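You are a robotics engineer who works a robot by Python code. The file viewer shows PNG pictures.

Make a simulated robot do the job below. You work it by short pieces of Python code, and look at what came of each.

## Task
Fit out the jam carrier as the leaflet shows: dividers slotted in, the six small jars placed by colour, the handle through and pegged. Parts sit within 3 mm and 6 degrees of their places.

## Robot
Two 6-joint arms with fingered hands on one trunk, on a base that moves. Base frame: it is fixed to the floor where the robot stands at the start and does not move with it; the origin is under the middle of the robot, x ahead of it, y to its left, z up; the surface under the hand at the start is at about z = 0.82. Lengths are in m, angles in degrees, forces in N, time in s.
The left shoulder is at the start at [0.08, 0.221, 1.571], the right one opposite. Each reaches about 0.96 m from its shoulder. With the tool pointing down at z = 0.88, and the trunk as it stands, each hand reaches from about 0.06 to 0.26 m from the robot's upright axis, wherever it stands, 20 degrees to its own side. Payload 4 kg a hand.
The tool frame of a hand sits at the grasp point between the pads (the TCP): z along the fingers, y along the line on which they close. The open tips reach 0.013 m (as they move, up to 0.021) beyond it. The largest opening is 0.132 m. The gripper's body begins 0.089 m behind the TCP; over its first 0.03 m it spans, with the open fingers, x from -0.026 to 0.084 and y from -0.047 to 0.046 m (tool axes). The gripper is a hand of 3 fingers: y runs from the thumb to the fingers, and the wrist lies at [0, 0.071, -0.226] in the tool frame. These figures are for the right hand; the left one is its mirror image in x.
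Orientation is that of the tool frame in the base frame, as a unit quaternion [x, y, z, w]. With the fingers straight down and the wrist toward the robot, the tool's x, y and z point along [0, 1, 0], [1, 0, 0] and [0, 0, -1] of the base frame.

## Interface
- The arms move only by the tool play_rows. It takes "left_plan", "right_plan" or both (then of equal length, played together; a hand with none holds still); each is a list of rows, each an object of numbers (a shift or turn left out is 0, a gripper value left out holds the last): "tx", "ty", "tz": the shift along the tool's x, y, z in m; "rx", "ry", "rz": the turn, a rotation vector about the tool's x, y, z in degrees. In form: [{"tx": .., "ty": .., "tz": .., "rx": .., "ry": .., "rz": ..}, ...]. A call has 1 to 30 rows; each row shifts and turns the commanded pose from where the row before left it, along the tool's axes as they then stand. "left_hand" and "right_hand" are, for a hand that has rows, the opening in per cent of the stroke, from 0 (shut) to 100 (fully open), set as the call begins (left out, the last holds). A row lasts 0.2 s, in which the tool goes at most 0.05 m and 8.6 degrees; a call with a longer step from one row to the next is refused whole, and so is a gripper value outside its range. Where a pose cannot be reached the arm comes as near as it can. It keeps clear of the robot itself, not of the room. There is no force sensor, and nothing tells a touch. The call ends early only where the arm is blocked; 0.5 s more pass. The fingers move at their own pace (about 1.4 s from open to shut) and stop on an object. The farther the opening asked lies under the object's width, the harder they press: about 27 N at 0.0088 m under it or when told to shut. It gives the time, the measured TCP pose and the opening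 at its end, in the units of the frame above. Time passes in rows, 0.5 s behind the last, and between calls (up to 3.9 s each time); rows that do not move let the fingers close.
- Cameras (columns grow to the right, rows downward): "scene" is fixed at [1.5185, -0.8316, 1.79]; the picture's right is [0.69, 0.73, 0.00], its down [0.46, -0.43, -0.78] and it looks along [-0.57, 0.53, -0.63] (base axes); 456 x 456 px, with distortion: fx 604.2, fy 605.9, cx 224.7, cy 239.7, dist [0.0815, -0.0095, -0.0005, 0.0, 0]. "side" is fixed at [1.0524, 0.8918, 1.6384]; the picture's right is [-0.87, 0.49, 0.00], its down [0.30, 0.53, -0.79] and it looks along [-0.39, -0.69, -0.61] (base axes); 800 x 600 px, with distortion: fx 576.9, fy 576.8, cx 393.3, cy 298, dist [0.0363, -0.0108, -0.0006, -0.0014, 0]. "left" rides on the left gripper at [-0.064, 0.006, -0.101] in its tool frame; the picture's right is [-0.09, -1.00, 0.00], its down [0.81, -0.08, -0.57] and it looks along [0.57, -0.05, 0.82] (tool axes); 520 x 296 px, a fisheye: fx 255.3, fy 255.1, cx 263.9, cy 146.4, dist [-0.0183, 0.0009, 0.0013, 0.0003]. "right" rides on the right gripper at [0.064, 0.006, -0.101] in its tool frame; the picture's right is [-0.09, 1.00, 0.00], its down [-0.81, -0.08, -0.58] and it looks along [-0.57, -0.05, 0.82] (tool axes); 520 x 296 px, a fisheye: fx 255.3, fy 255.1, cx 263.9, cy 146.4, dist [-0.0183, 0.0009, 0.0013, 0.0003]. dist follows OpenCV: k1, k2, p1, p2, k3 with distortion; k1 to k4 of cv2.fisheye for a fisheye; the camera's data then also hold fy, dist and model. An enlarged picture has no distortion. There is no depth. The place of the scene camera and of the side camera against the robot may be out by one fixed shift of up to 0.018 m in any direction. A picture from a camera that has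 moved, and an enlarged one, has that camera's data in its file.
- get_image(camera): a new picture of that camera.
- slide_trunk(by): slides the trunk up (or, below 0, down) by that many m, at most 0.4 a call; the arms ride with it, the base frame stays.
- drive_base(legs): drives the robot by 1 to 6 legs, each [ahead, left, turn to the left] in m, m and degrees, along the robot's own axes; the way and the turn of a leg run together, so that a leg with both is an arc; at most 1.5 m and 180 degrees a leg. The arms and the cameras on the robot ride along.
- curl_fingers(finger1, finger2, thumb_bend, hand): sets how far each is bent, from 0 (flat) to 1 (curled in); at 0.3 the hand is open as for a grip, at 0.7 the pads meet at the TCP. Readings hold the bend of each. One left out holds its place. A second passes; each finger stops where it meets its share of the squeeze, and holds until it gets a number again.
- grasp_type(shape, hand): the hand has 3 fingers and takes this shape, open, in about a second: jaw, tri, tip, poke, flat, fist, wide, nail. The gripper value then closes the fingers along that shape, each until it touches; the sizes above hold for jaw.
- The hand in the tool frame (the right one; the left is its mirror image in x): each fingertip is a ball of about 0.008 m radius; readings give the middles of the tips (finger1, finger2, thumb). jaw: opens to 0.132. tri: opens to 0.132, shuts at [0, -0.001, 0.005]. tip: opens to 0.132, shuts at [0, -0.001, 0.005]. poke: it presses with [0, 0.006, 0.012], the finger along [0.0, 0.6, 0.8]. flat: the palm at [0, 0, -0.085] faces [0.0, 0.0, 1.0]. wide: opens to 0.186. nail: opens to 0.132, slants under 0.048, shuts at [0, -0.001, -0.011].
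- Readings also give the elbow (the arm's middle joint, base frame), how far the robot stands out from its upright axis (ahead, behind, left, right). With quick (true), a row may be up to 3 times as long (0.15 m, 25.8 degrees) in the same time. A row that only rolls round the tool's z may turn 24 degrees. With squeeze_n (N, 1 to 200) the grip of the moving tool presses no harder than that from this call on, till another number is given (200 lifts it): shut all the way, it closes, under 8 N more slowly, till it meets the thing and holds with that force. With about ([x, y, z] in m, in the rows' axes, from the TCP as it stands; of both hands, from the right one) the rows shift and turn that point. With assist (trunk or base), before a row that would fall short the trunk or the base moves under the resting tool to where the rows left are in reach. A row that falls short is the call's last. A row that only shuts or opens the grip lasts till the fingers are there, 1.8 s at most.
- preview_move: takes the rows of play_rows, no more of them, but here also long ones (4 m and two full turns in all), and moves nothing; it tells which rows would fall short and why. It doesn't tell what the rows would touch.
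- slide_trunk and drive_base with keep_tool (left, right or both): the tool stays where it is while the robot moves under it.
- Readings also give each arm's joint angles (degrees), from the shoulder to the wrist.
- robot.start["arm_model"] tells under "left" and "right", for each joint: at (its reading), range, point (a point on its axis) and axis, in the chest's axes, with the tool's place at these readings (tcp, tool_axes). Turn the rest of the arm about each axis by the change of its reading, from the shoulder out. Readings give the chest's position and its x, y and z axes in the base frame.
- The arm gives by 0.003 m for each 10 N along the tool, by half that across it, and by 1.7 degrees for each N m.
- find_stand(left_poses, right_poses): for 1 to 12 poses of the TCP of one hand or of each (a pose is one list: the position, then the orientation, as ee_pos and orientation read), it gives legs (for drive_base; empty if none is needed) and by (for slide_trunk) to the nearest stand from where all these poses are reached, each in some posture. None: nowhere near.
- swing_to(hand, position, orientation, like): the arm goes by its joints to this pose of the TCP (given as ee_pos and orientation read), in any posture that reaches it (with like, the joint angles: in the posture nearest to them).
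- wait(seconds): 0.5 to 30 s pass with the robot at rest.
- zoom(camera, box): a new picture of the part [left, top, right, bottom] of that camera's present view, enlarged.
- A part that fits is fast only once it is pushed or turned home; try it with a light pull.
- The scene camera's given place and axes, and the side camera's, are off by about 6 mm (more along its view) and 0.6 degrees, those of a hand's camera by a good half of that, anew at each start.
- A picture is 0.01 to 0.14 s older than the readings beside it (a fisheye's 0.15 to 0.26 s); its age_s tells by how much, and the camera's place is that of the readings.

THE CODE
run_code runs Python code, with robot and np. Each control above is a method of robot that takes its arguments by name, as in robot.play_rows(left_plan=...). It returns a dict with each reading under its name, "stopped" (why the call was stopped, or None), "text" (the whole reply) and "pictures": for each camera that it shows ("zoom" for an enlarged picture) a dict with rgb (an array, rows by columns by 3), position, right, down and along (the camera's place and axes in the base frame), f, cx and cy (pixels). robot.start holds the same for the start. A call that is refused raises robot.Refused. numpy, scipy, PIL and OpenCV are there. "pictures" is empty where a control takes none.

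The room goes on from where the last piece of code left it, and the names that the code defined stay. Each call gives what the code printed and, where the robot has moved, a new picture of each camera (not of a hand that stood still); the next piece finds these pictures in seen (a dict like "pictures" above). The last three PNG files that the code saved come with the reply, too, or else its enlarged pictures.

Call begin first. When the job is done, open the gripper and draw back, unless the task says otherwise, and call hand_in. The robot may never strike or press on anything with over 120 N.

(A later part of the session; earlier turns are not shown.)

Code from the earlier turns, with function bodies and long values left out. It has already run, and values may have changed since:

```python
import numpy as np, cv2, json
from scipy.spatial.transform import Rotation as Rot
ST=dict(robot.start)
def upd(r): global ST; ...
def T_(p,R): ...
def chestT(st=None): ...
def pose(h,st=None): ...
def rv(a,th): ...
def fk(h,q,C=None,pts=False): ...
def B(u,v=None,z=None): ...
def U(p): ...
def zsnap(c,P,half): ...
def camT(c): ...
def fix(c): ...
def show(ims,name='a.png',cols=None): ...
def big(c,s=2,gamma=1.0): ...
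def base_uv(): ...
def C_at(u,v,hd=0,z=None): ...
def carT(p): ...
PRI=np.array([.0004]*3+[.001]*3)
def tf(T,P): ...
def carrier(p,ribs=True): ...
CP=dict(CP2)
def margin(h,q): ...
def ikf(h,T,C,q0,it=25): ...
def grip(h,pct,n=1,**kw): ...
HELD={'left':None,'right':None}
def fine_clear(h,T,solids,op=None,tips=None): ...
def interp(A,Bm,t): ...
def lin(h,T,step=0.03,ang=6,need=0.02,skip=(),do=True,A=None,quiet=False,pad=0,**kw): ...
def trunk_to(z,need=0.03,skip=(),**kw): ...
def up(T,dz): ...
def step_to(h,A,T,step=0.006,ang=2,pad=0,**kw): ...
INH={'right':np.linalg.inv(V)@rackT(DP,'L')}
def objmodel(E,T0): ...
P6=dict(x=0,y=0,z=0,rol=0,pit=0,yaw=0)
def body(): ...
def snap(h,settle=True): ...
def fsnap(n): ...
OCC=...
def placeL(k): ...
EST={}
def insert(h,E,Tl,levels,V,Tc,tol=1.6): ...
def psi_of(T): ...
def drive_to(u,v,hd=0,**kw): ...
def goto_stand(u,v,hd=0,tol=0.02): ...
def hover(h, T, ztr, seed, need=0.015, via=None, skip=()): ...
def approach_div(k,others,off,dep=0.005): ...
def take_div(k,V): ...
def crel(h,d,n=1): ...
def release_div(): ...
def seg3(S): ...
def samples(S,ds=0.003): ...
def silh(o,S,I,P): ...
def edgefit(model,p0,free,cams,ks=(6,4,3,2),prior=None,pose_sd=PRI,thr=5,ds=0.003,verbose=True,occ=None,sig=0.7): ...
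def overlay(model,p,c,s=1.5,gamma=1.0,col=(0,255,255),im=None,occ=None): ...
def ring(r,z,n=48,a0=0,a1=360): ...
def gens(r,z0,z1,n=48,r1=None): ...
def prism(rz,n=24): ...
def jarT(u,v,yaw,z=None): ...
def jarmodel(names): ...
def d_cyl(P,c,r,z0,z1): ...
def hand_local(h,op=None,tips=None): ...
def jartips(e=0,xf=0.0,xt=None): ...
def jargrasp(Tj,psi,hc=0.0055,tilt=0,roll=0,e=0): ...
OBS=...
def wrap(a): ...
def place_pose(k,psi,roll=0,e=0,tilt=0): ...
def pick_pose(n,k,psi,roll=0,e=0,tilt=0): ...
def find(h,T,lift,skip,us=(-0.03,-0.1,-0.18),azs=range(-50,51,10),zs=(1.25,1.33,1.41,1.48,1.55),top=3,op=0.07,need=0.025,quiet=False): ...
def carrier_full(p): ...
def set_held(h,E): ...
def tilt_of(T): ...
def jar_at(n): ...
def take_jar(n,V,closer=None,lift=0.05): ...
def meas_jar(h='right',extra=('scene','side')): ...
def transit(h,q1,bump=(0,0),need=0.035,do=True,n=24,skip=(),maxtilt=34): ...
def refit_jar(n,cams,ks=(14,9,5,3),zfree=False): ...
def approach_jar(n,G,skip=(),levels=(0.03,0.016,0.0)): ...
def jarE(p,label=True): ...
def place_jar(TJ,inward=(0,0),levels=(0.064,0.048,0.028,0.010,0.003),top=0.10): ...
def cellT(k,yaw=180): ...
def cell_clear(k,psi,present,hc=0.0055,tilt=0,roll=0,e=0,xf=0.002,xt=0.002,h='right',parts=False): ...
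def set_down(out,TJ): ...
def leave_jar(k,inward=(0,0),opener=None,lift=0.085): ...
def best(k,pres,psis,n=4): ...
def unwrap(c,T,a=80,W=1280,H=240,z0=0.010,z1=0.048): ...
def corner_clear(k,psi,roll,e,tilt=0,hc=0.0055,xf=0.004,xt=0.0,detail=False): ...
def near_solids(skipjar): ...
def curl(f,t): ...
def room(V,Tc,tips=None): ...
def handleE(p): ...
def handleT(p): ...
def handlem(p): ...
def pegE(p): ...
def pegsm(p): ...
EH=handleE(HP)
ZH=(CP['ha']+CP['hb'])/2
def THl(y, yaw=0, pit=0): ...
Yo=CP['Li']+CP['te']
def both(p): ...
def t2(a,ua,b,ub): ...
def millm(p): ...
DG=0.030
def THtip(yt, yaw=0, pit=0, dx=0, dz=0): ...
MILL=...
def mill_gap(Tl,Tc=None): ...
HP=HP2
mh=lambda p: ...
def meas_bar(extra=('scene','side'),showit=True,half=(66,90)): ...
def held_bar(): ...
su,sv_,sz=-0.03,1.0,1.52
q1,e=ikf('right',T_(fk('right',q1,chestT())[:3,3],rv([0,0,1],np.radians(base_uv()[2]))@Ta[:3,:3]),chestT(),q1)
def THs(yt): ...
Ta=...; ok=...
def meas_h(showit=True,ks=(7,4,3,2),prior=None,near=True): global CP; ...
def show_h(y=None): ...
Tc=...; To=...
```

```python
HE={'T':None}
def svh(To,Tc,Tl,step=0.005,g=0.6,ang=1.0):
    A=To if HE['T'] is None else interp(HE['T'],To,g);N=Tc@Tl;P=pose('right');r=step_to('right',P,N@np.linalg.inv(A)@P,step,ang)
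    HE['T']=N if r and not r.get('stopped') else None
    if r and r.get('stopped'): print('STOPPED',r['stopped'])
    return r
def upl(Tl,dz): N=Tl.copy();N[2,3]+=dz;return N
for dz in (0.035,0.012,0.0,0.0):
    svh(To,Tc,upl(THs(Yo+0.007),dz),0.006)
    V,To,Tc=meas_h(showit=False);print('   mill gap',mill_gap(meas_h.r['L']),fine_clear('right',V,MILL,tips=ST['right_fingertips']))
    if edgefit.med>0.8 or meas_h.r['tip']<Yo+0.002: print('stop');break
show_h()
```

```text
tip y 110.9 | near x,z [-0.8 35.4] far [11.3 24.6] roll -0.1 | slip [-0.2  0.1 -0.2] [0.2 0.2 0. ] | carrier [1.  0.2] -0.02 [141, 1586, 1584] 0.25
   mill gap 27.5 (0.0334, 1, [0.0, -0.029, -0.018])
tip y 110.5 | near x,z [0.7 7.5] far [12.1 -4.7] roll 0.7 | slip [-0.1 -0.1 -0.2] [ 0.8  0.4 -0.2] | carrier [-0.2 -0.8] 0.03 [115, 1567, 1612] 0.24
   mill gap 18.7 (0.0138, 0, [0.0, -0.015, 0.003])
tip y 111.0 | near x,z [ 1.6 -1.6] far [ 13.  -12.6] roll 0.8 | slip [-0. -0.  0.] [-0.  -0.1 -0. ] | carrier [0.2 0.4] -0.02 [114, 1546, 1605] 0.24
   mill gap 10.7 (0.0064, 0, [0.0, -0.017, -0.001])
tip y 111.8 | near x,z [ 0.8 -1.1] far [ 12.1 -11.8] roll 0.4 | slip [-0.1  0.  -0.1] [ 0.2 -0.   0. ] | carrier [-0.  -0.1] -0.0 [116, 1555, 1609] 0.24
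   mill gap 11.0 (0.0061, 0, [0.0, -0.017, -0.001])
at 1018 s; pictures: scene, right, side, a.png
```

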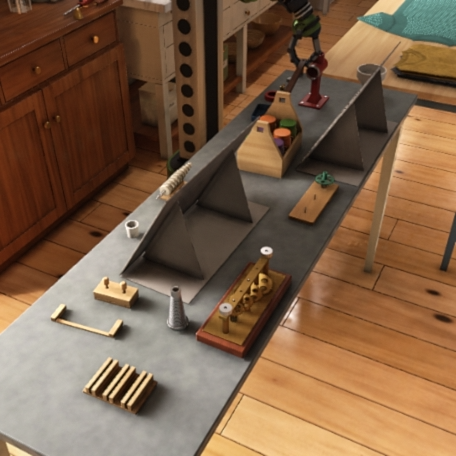

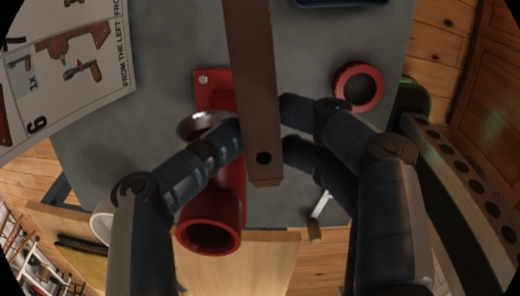

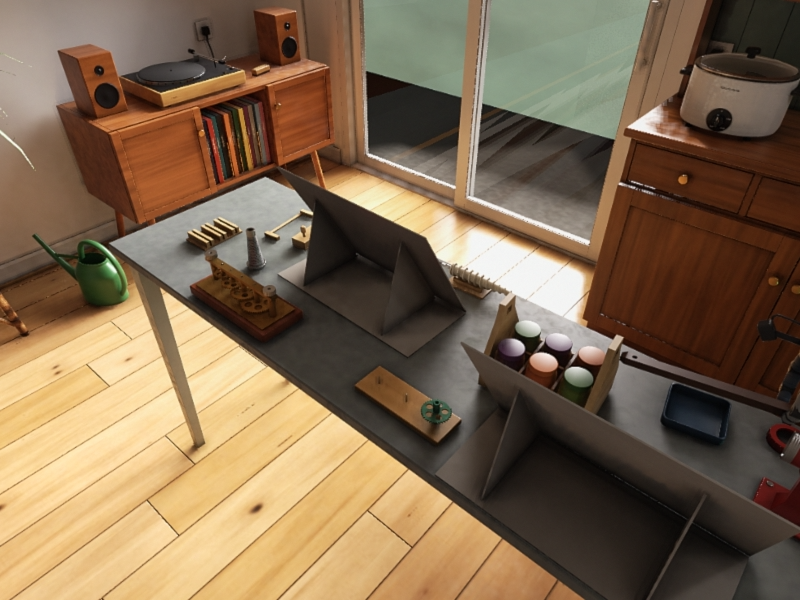

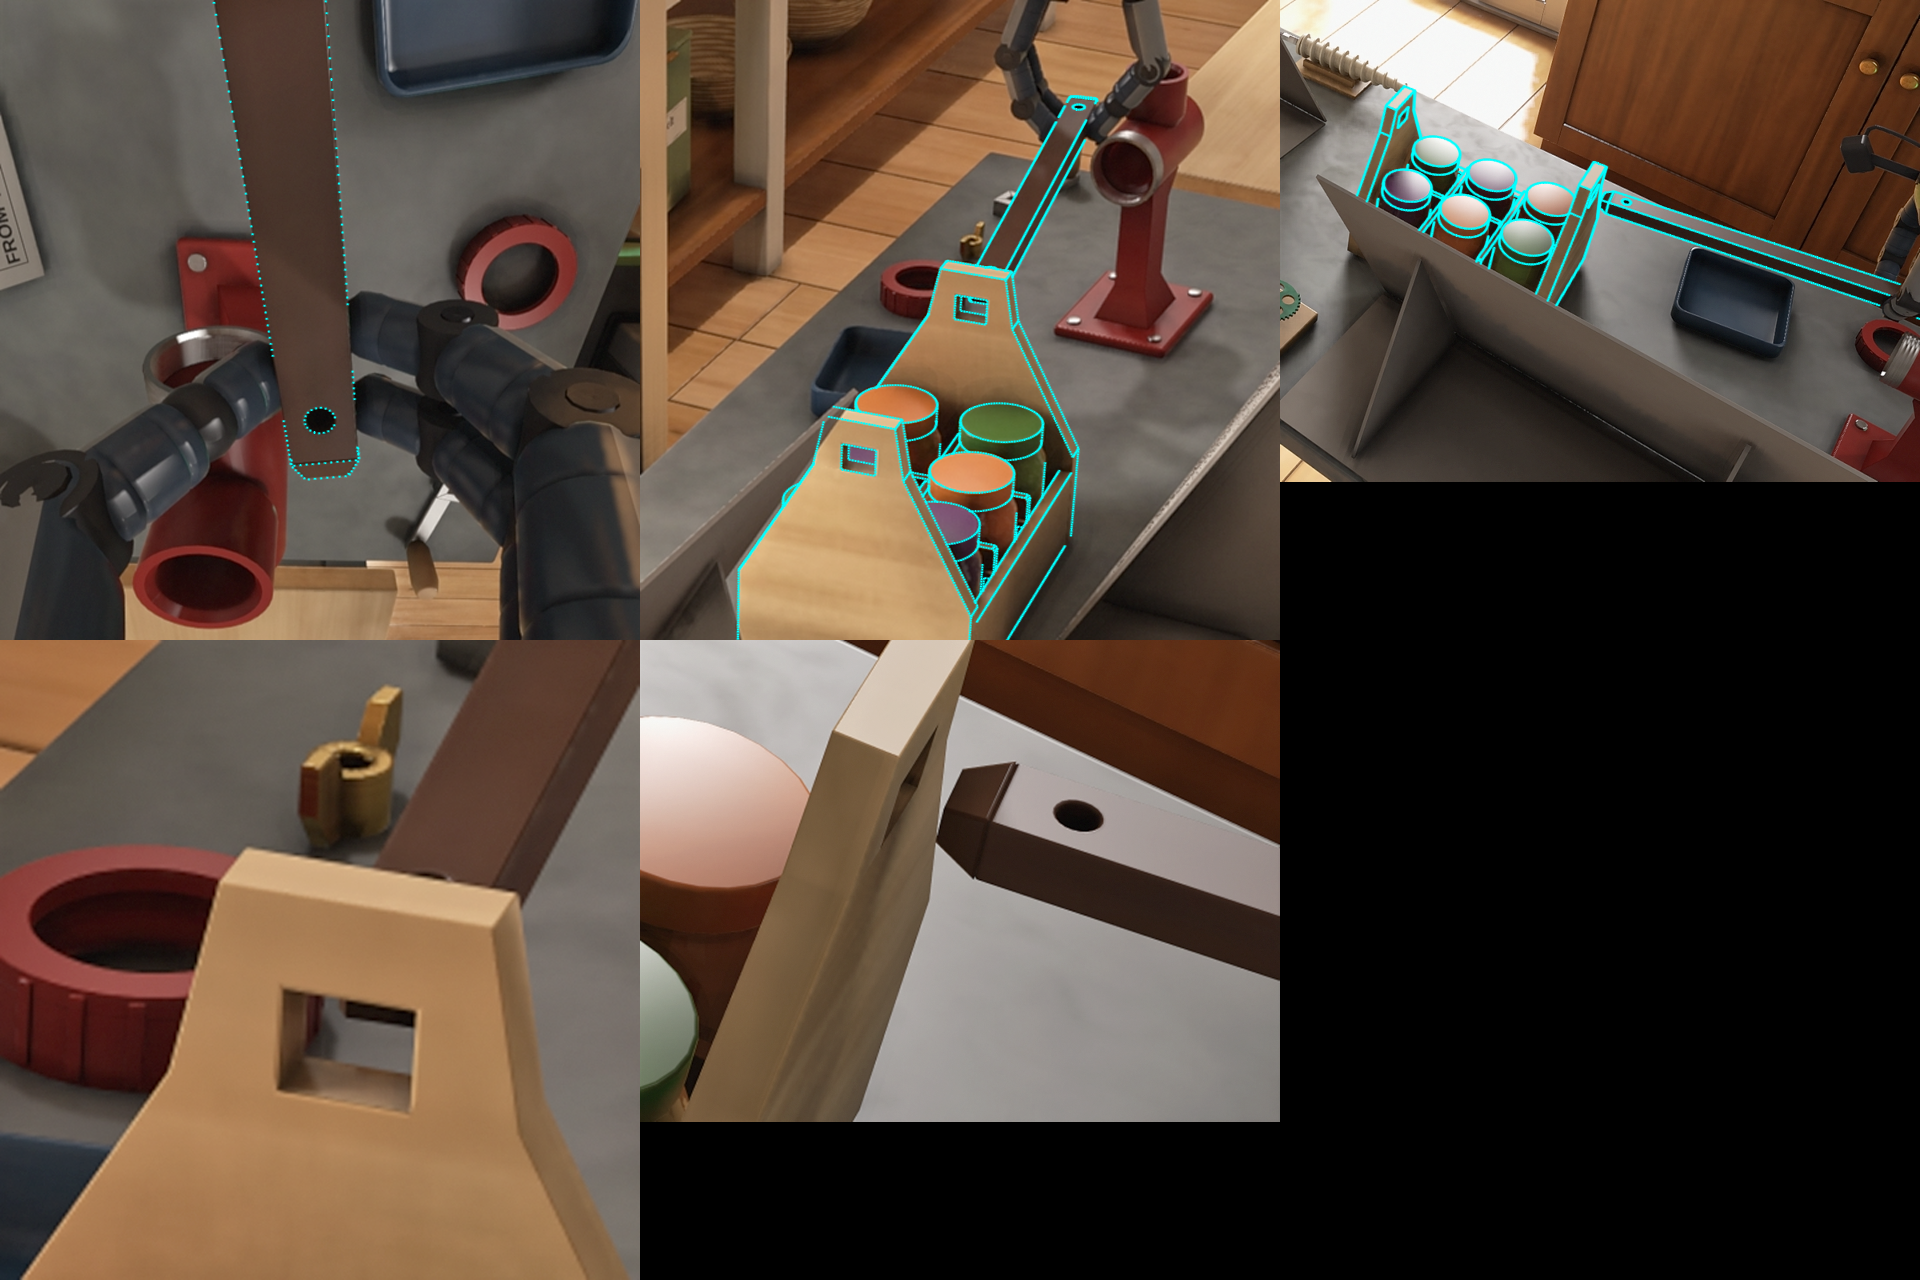

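```python
def feed(ys,step=0.003,pose_=None):
    global V,To,Tc
    c0=np.array([CP['cu'],CP['cv']]);y0=CP['yaw']
    for y in ys:
        r=svh(To,Tc,(pose_ or THs)(y),step);V,To,Tc=meas_h(showit=False);R=meas_h.r
        if r.get('stopped') or edgefit.med>0.8 or abs(R['tip']-y)>0.003 or np.abs(np.array([CP['cu'],CP['cv']])-c0).max()>0.0022 or abs(CP['yaw']-y0)>0.7 or np.abs(R['turn'][1:]).max()>1.5:
            print('stop: check');show_h();return False
    show_h();return True
feed([Yo+0.002,Yo-0.004,Yo-0.011,Yo-0.02,Yo-0.035,Yo-0.05])
```

```text
tip y 106.8 | near x,z [ 1.  -0.7] far [ 13.9 -11.3] roll -0.1 | slip [ 0.1 -0.   0.1] [0. 0. 0.] | carrier [-0.1  0.1] -0.0 [117, 1548, 1590] 0.24
tip y 100.8 | near x,z [1.1 0.3] far [ 14.2 -10.1] roll -0.3 | slip [-0.1 -0.  -0.2] [-0.1 -0.1  0. ] | carrier [-0.5  0.2] -0.0 [115, 1534, 1566] 0.24
tip y 92.8 | near x,z [-0.4  0.2] far [11.3 -9.9] roll 0.4 | slip [ 0.1 -0.   0.1] [0.1 0.2 0. ] | carrier [0.7 0.2] 0.02 [118, 1545, 1551] 0.24
tip y 83.0 | near x,z [0.1 0.5] far [ 11.8 -10.4] roll -0.2 | slip [-0.2  0.  -0.3] [0.  0.3 0. ] | carrier [-0.2 -0.1] 0.02 [112, 1540, 1540] 0.26
tip y 68.4 | near x,z [-0.3 -0.1] far [ 5.5 -5.4] roll 0.3 | slip [-0.  0.  0.] [ 0.2 -0.3  0.1] | carrier [ 0.1 -0. ] -0.01 [111, 1562, 1573] 0.25
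tip y 53.8 | near x,z [-0.4 -0.1] far [-0.7  0.1] roll -0.2 | slip [ 0.3 -0.   0.4] [-0.1  0.1 -0. ] | carrier [-0.3 -0.5] 0.02 [117, 1567, 1586] 0.24
at 1028 s; pictures: scene, right, side, a.png
```

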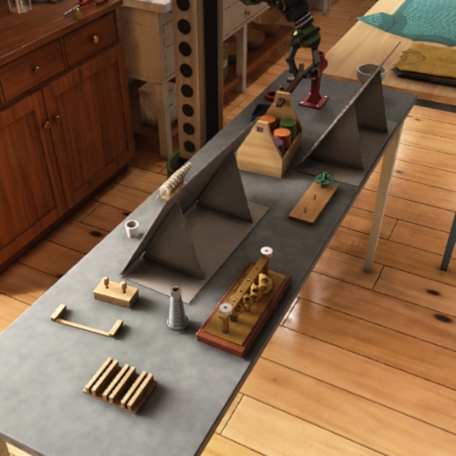

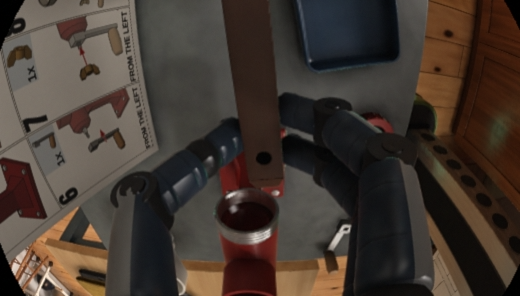

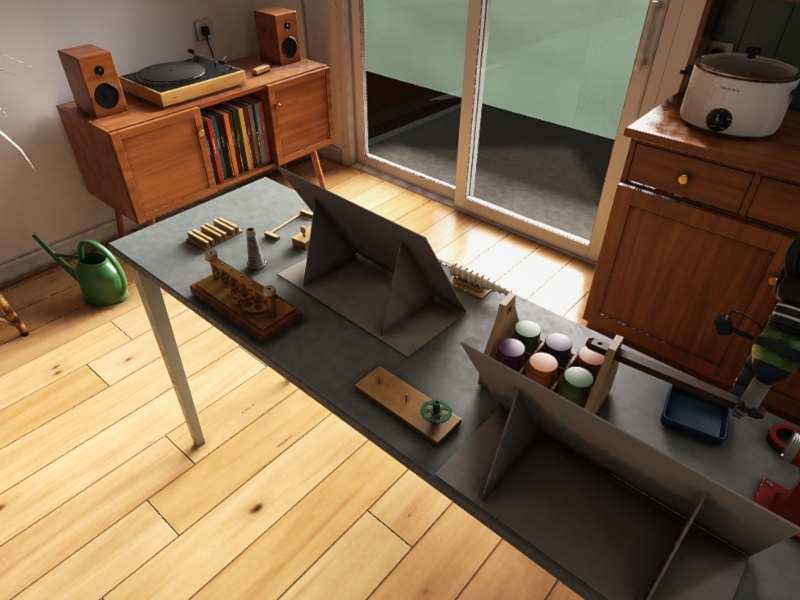

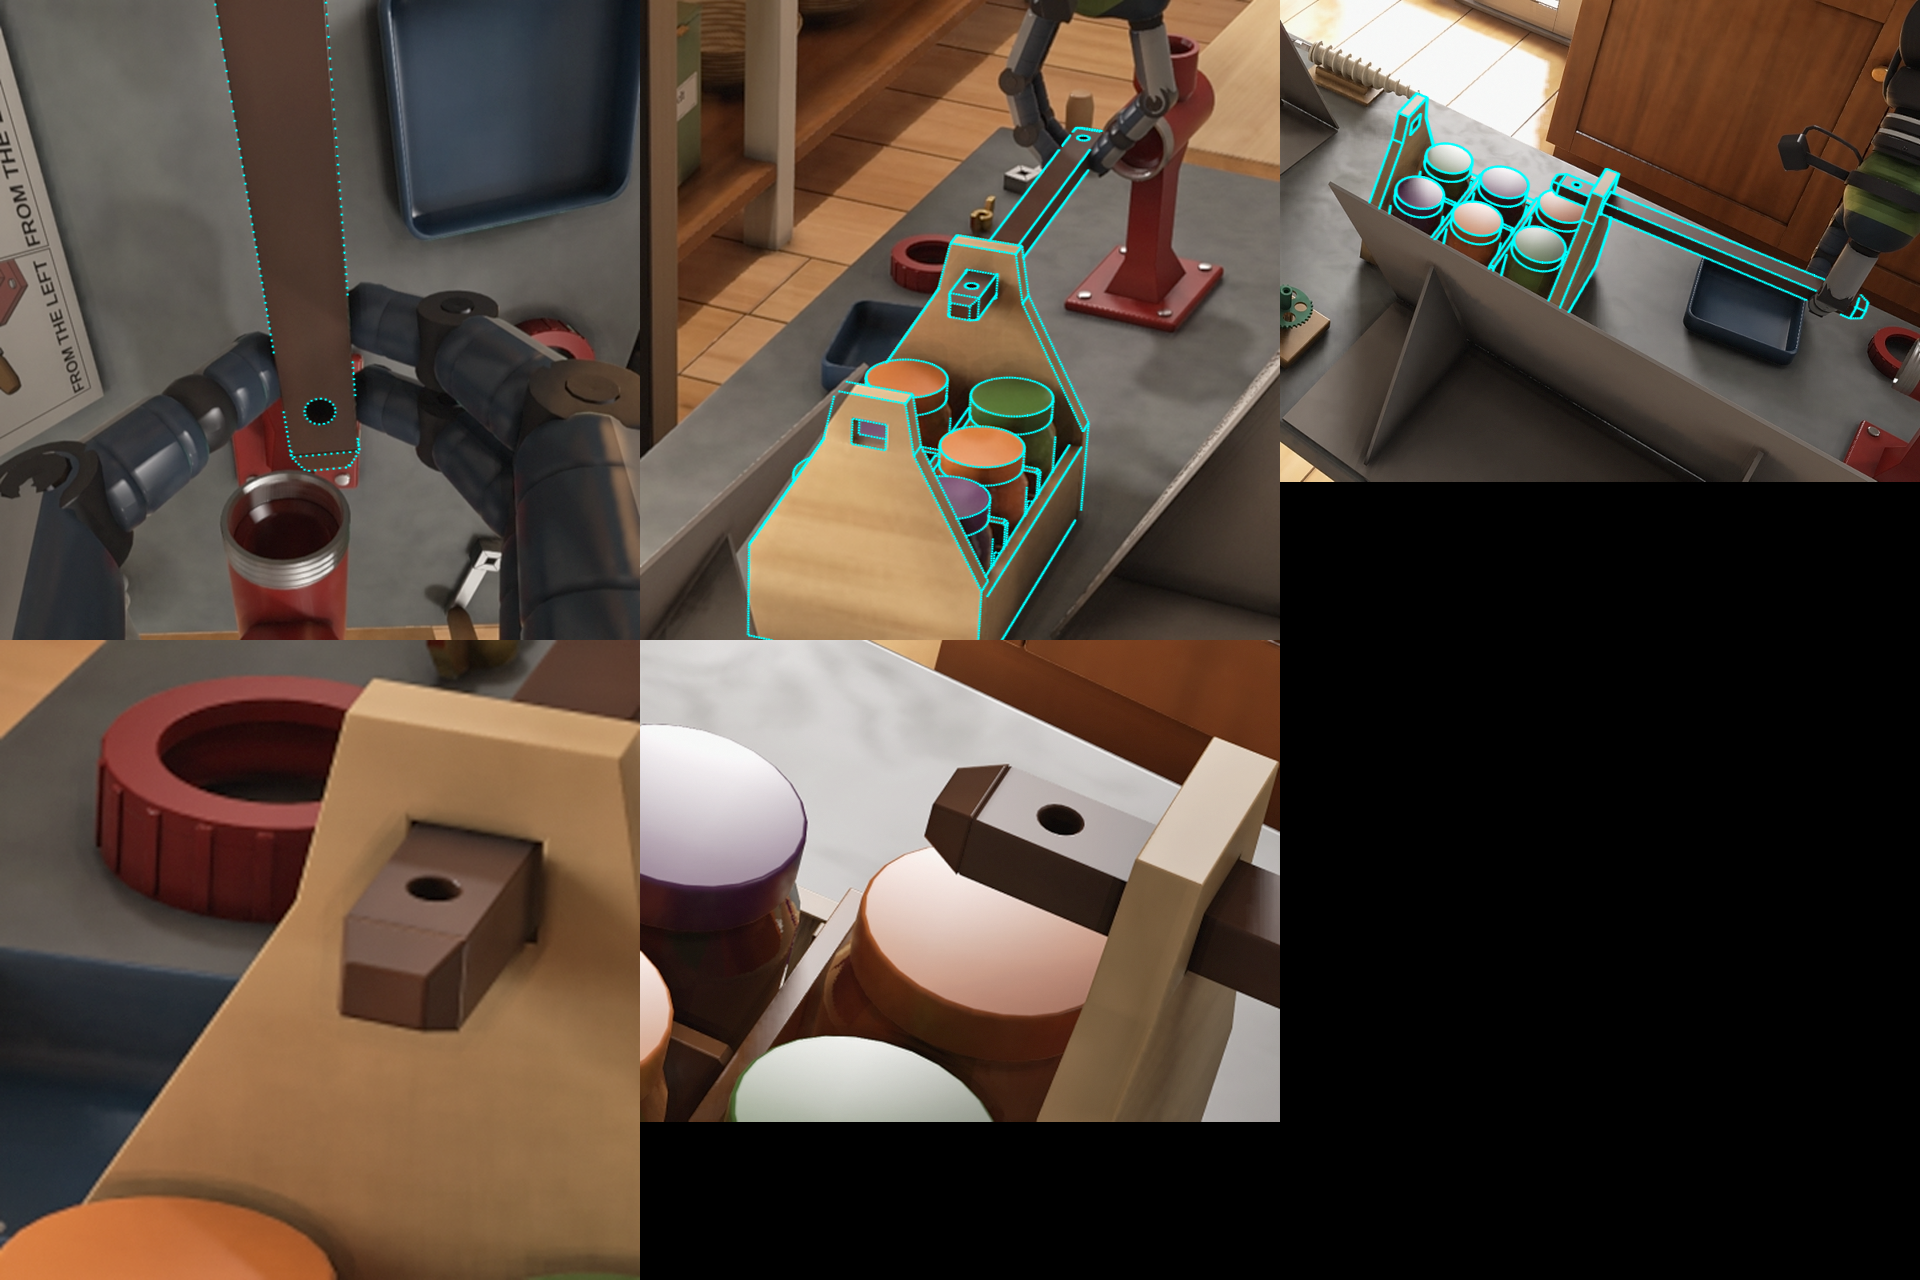

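```python
feed([0.034,0.014,-0.006,-0.026,-0.046,-0.066,-0.084],step=0.004)
```

```text
tip y 33.7 | near x,z [-0.5 -0.3] far [-0.9 -0.5] roll -0.2 | slip [0.  0.  0.1] [ 0.1  0.1 -0. ] | carrier [0.1 0.2] -0.01 [112, 1613, 1593] 0.25
tip y 14.8 | near x,z [-0.4 -0.2] far [-0.9 -1.4] roll 0.2 | slip [-0. -0. -0.] [-0.1 -0.  -0. ] | carrier [-0.3 -0.3] 0.02 [112, 1621, 1570] 0.25
tip y -5.2 | near x,z [ 0.9 -0.6] far [ 1.1 -0.1] roll 0.4 | slip [0. 0. 0.] [ 0.1 -0.  -0.3] | carrier [ 0.2 -0.2] -0.06 [113, 1602, 1558] 0.24
tip y -24.4 | near x,z [0.7 0.3] far [ 2.4 -0.1] roll -0.2 | slip [-0.1  0.  -0.1] [0.1 0.2 0.3] | carrier [0.6 0.1] -0.16 [113, 1585, 1549] 0.24
tip y -46.7 | near x,z [ 0.1 -0.6] far [ 0.3 -1.5] roll -0.2 | slip [-0.6  0.1 -0.8] [0.  0.1 0. ] | carrier [-0.   0.5] -0.02 [168, 1598, 1560] 0.24
tip y -66.8 | near x,z [-0.7 -0.8] far [-0.3 -0.7] roll 0.4 | slip [-0. -0. -0.] [-0.1 -0.2 -0. ] | carrier [ 0.1 -0.3] 0.02 [349, 1600, 1554] 0.24
tip y -83.9 | near x,z [ 0.6 -0.8] far [ 1.1 -1.6] roll -0.1 | slip [0.2 0.  0.2] [0.1 0.3 0. ] | carrier [0.  0.6] -0.07 [388, 1579, 1528] 0.23
at 1042 s; pictures: scene, right, side, a.png
```

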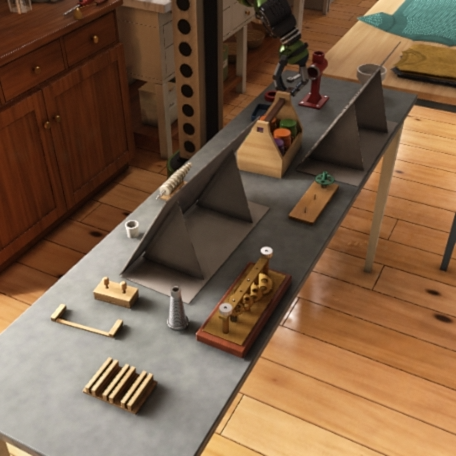

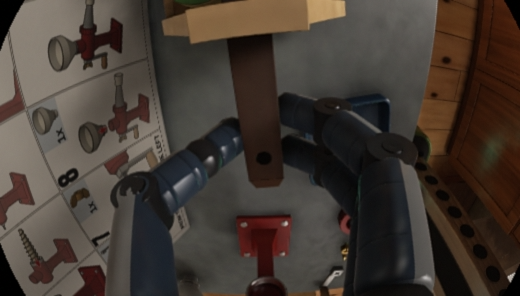

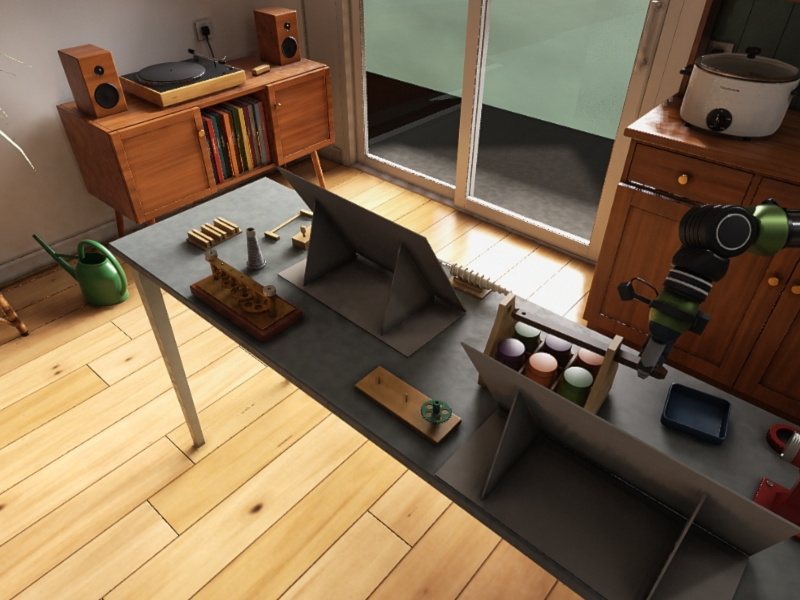

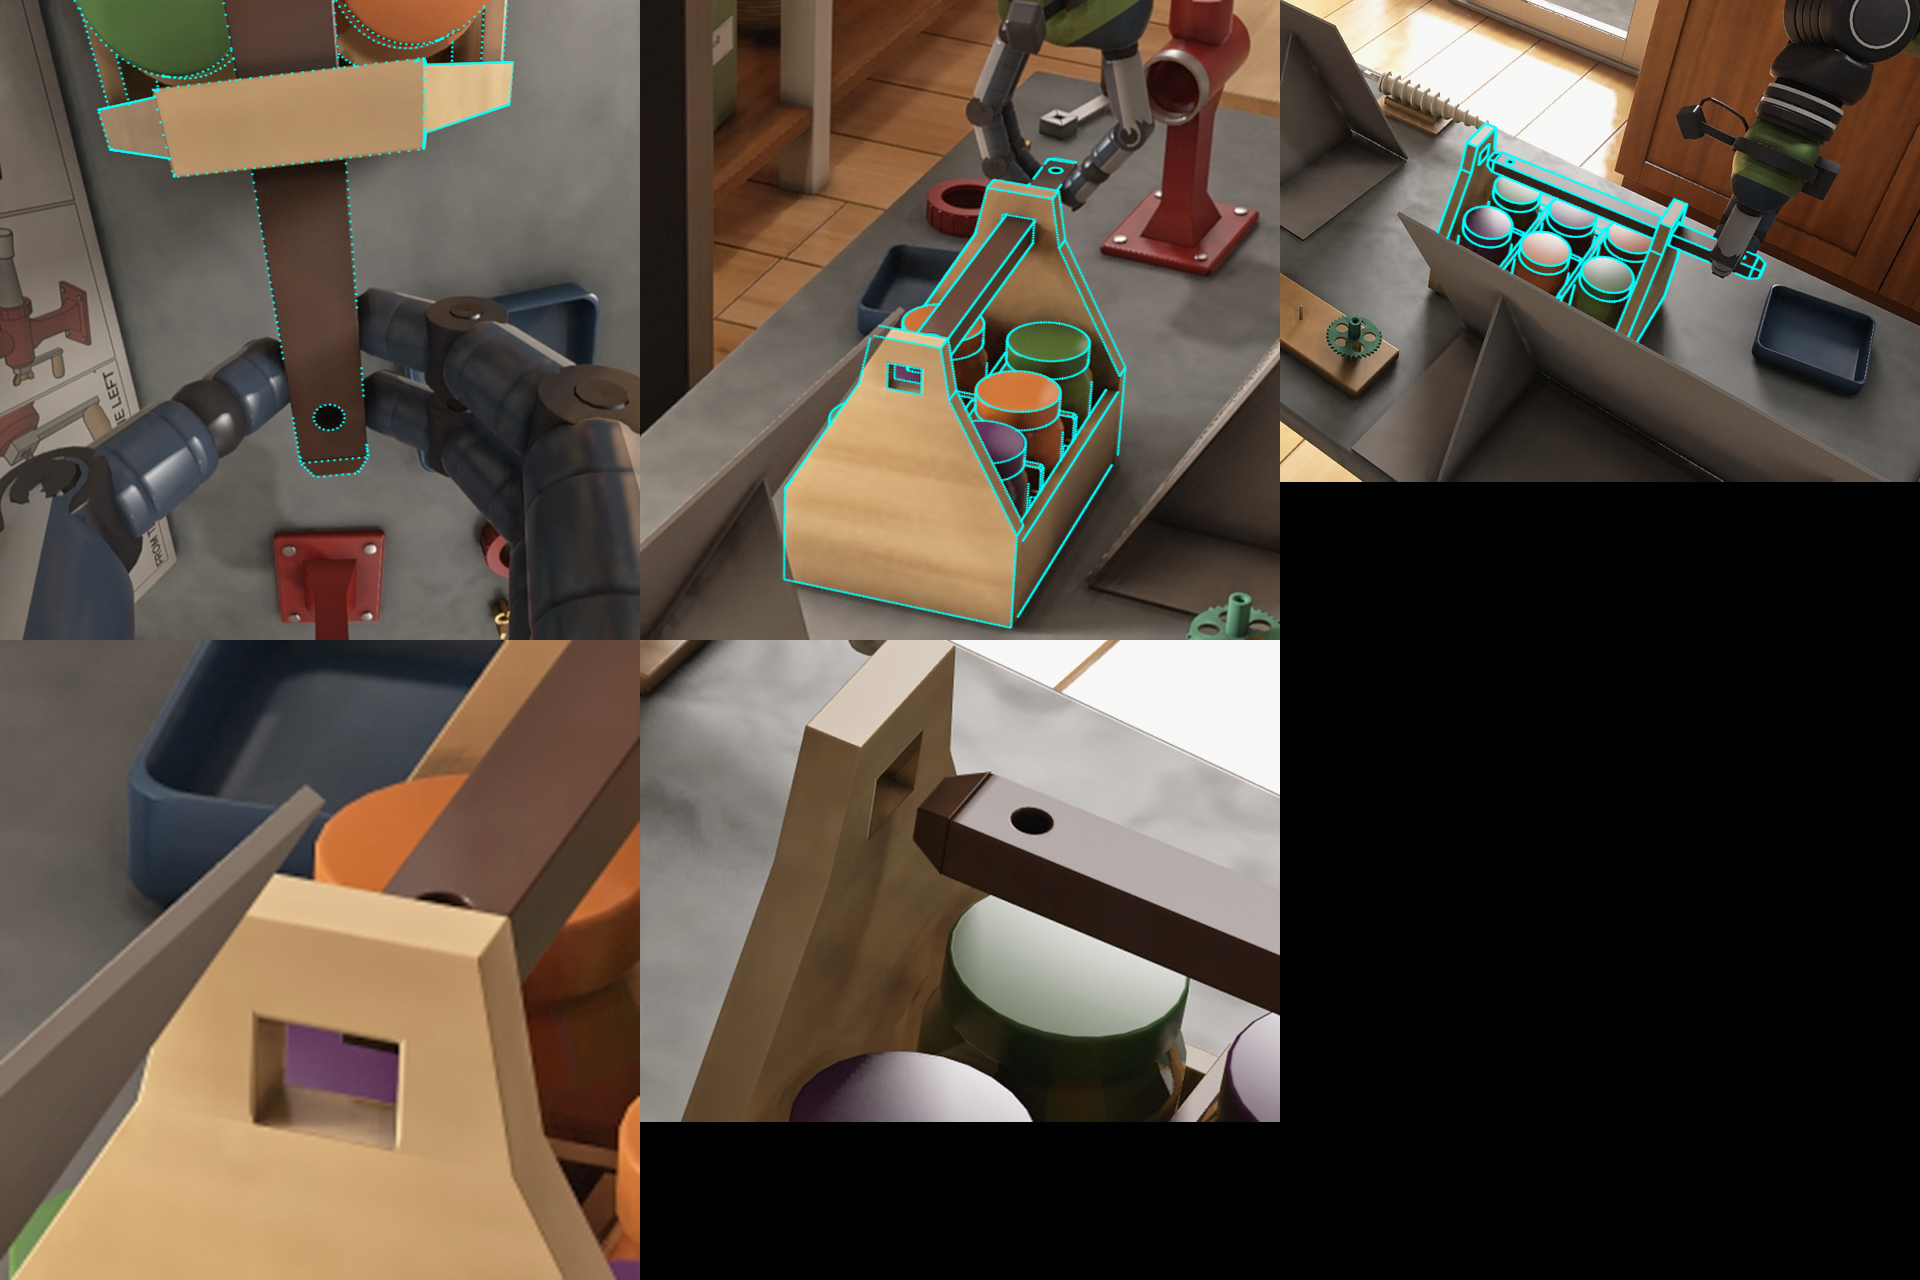

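```python
for y in (-0.102,-0.107,-0.11):
    print(y,fine_clear('right',Tc@THs(y)@np.linalg.inv(INH['right']),list(carrier(CP,False)[1]),tips=ST['right_fingertips']))
ok=feed([-0.0885],step=0.003)
if ok and np.abs(meas_h.r['far']).max()<2.2: feed([-0.095,-0.101,-0.106],step=0.002)
```

```text
-0.102 (0.0115, 6, [0.012, 0.014, 0.005])
-0.107 (0.0065, 6, [0.012, 0.014, 0.005])
-0.11 (0.0035, 6, [0.012, 0.014, 0.005])
tip y -88.5 | near x,z [-0.7  0.3] far [-1.5  0.7] roll 0.0 | slip [0.  0.  0.1] [ 0.  -0.   0.1] | carrier [-0.4 -0. ] 0.04 [439, 1571, 1539] 0.24
tip y -94.8 | near x,z [-0.6  0.4] far [0.2 0.3] roll -0.0 | slip [-0.1 -0.  -0.1] [0. 0. 0.] | carrier [ 0.2 -0.6] 0.03 [448, 1567, 1524] 0.23
tip y -102.4 | near x,z [-0.1  0.5] far [ 0.2 -0.3] roll 0.1 | slip [0.1 0.  0.2] [ 0.1  0.2 -0.1] | carrier [-0.1  0.3] 0.01 [465, 1562, 1492] 0.23
tip y -105.6 | near x,z [-0.  -0.6] far [-0.9 -1.1] roll -0.1 | slip [ 0.2 -0.   0.1] [-0.1 -0.2  0.1] | carrier [ 0.2 -0.1] -0.0 [450, 1612, 1499] 0.24
at 1049 s; pictures: scene, right, side, a.png
```

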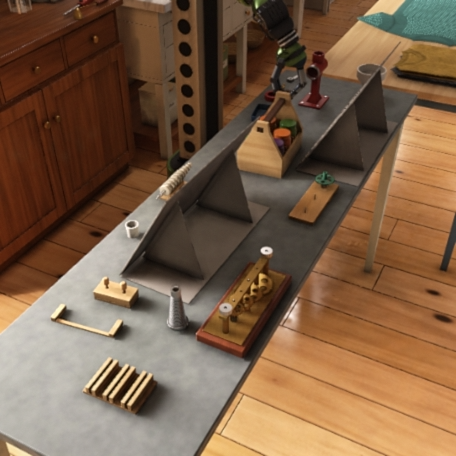

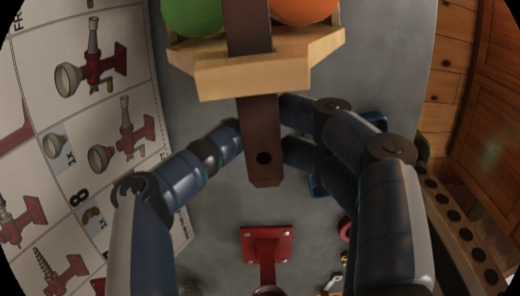

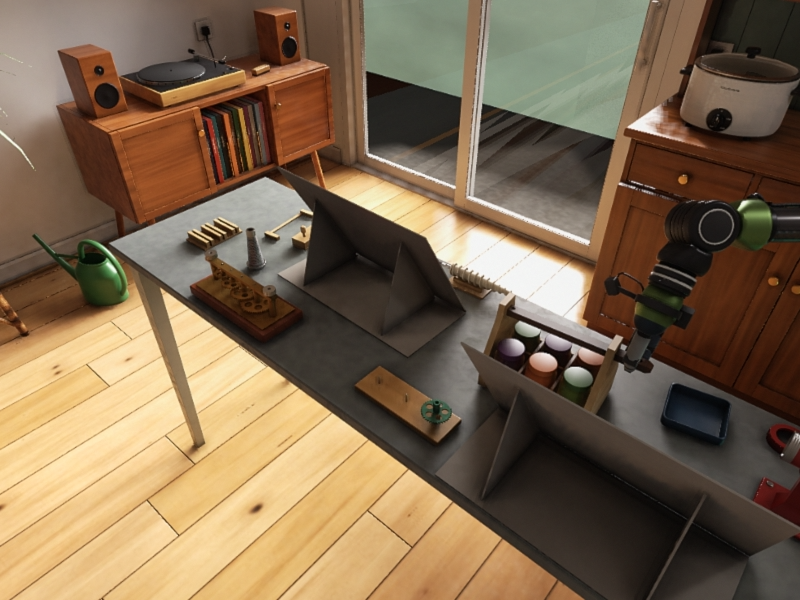

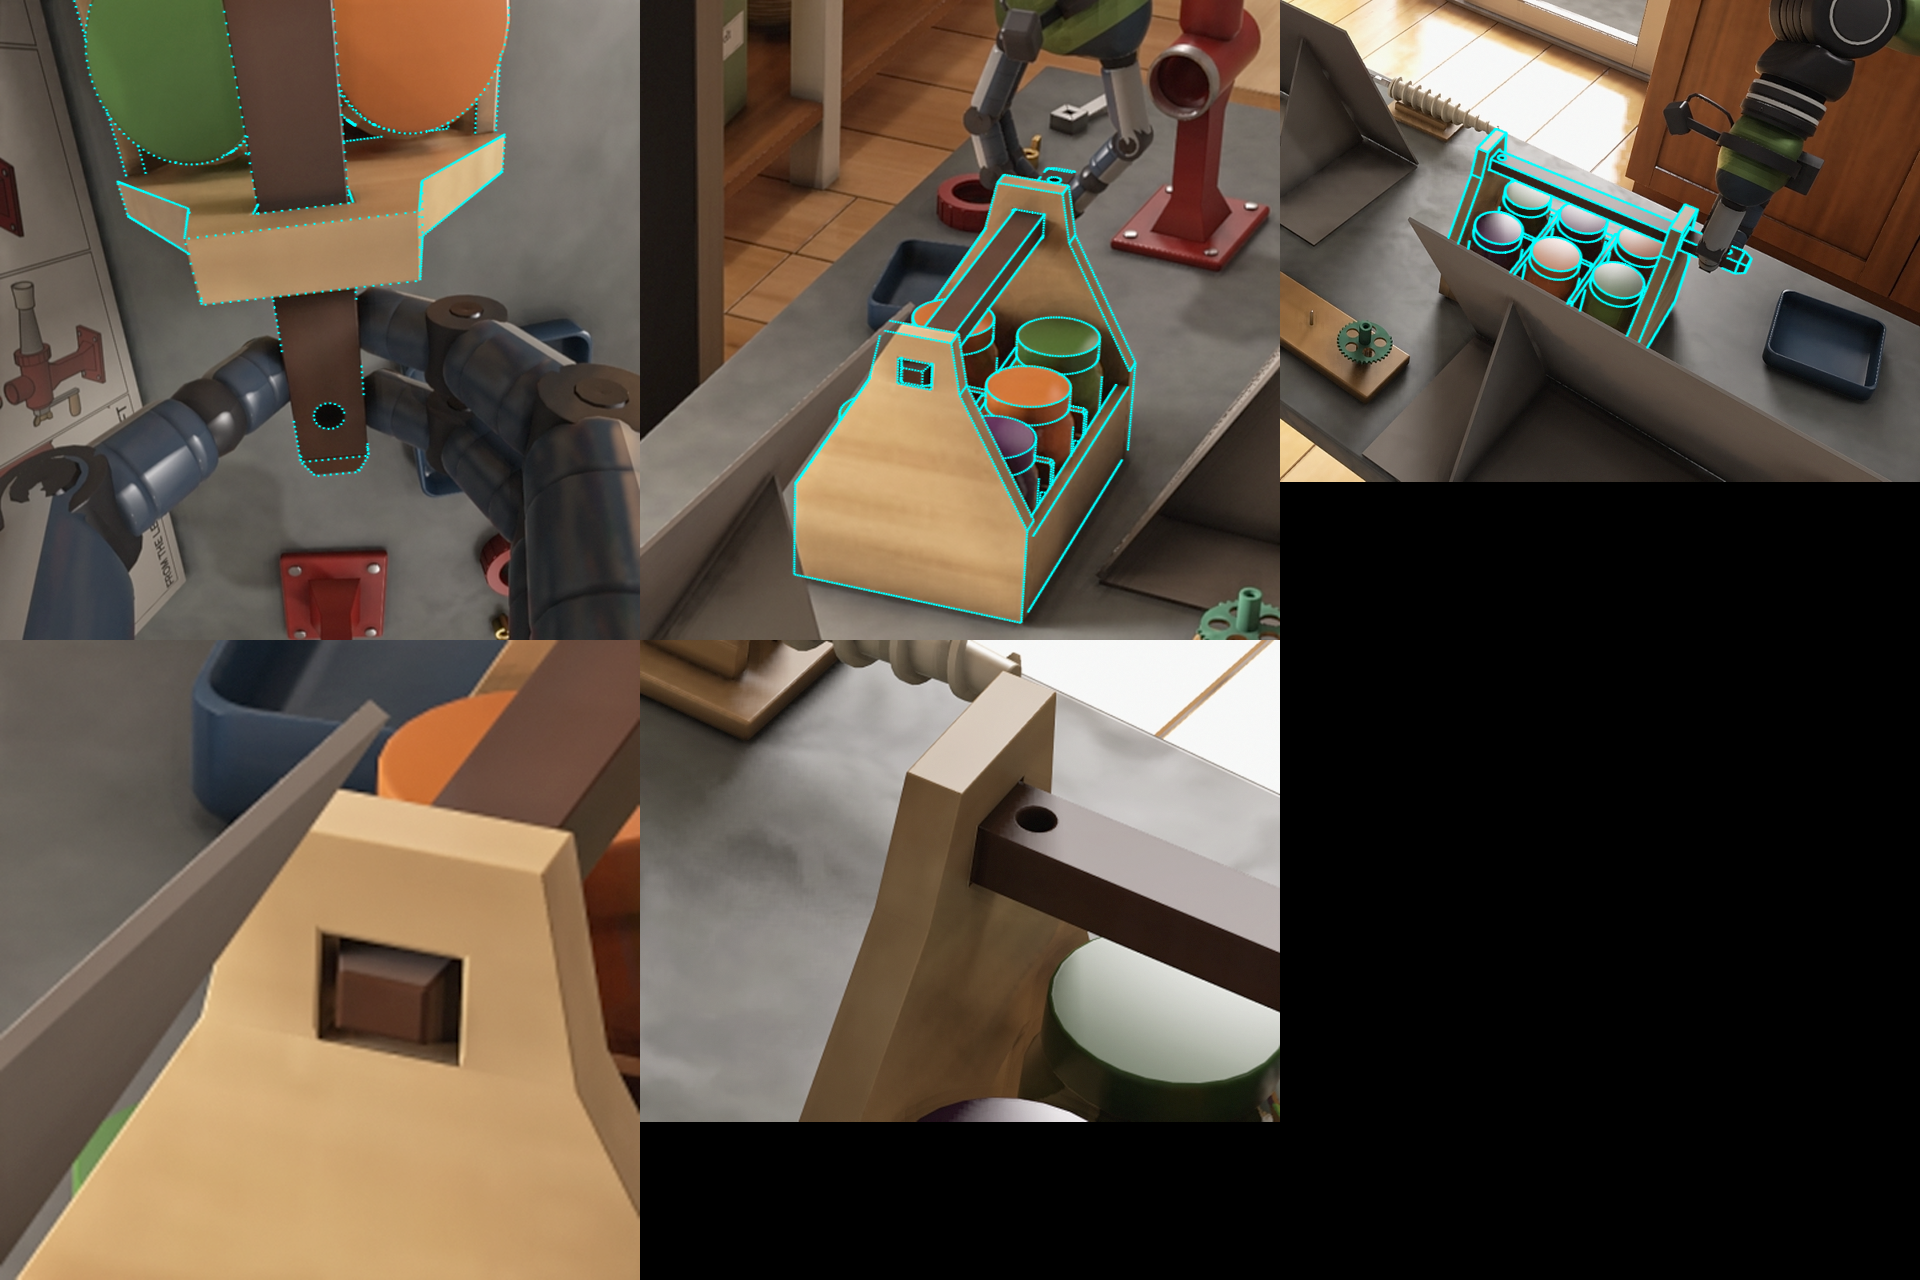

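```python
grip('right',30);HELD['right']=None;HE['T']=None;EST['right']=None
def meas_set(y0,showit=False):
    # handle (free of the hand), carrier and tool pose, from three cameras
    global CP
    c=snap('right');z=fix(zsnap(c,tf(c['tool'],[0.01,0,0.005]),130));at=tf(carT(CP),[0,0,0.10])
    cams=[z,fix(zsnap(fsnap('scene'),at,48)),fix(zsnap(fsnap('side'),at,95))]
    Ti=np.linalg.inv(carT(CP));S0,so0=carrier_full(CP);S0=tf(Ti,np.array(S0));so0=[tf(Ti,V) for V in so0]
    def m(p):
        T=carT(dict(CP,cu=p['cu'],cv=p['cv'],yaw=p['yawc']));N=THl(p['y'],p['yaw'],p['pit'])@T_([0,0,0],rv([1,0,0],np.radians(p['rol'])));N[:3,3]+=[p['x'],0,p['z']];m.N=N
        return tf(T,np.vstack([S0,tf(N,EH[0])])),[tf(T,V) for V in so0+[tf(N,EH[1][0])]]
    p0=dict(P6,y=y0,z=-0.0007,cu=CP['cu'],cv=CP['cv'],yawc=CP['yaw'])
    p,cs_=edgefit(m,p0,list(p0),cams,ks=(10,6,3,2),ds=0.002,pose_sd=PRI*2,occ=OCC,verbose=False,prior=dict(cu=.002,cv=.002,yawc=1,x=0.001,z=0.001,y=0.005,rol=1,pit=0.3,yaw=0.3));m(p)
    CP=dict(CP,cu=p['cu'],cv=p['cv'],yaw=p['yawc']);V=camT(cs_[0])@np.linalg.inv(camT(z))@z['toolf'];f1=tf(np.linalg.inv(carT(CP))@V,ST['right_fingertips'][0])
    print('handle',{k:round(float(p[k]*(1e3 if k in'xyz' else 1)),1) for k in P6},'carrier',np.round([p['cu'],p['cv'],p['yawc']],4),'finger1',np.round(f1*1e3,1),edgefit.npts,round(edgefit.med,2))
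    if showit: show([overlay(m,p,c_,640/c_['rgb'].shape[1],0.8,occ=OCC) for c_ in cs_],cols=3)
    return V,m.N,f1
V,N,f1=meas_set(meas_h.r['tip']+HP['Lb'])
tail=N[1,3]+HP['Lb']
crel('right',(0,tail+0.008+0.012-f1[1],0),n=6)
grip('right',0,squeeze_n=10);upd(robot.wait(seconds=0.8));print(ST['right_fingertips'])
V,N,f1=meas_set(N[1,3])
crel('right',(N[0,3]-f1[0],0,N[2,3]-f1[2]),n=3)
V,N,f1=meas_set(N[1,3],True)
```

```text
handle {'x': -0.4, 'y': 28.3, 'z': -1.0, 'rol': 0.9, 'pit': 0.1, 'yaw': -0.2} carrier [0.5314 0.2077 4.9965] finger1 [-27.9 120.1 141.5] [476, 1547, 1450] 0.28
[[0.0119, 0.0044, 0.0056], [-0.0118, 0.0048, 0.0044], [0.0002, -0.0022, 0.0029]]
handle {'x': -0.5, 'y': 28.6, 'z': -1.0, 'rol': 0.8, 'pit': 0.1, 'yaw': -0.2} carrier [0.531  0.2074 5.0152] finger1 [ -4.3 182.2 140.7] [121, 1539, 1501] 0.29
handle {'x': -0.5, 'y': 28.5, 'z': -1.0, 'rol': 0.8, 'pit': 0.1, 'yaw': -0.2} carrier [0.5312 0.208  4.992 ] finger1 [ -0.8 182.9 141.3] [114, 1499, 1491] 0.29
at 1058 s; pictures: scene, right, side, a.png
```

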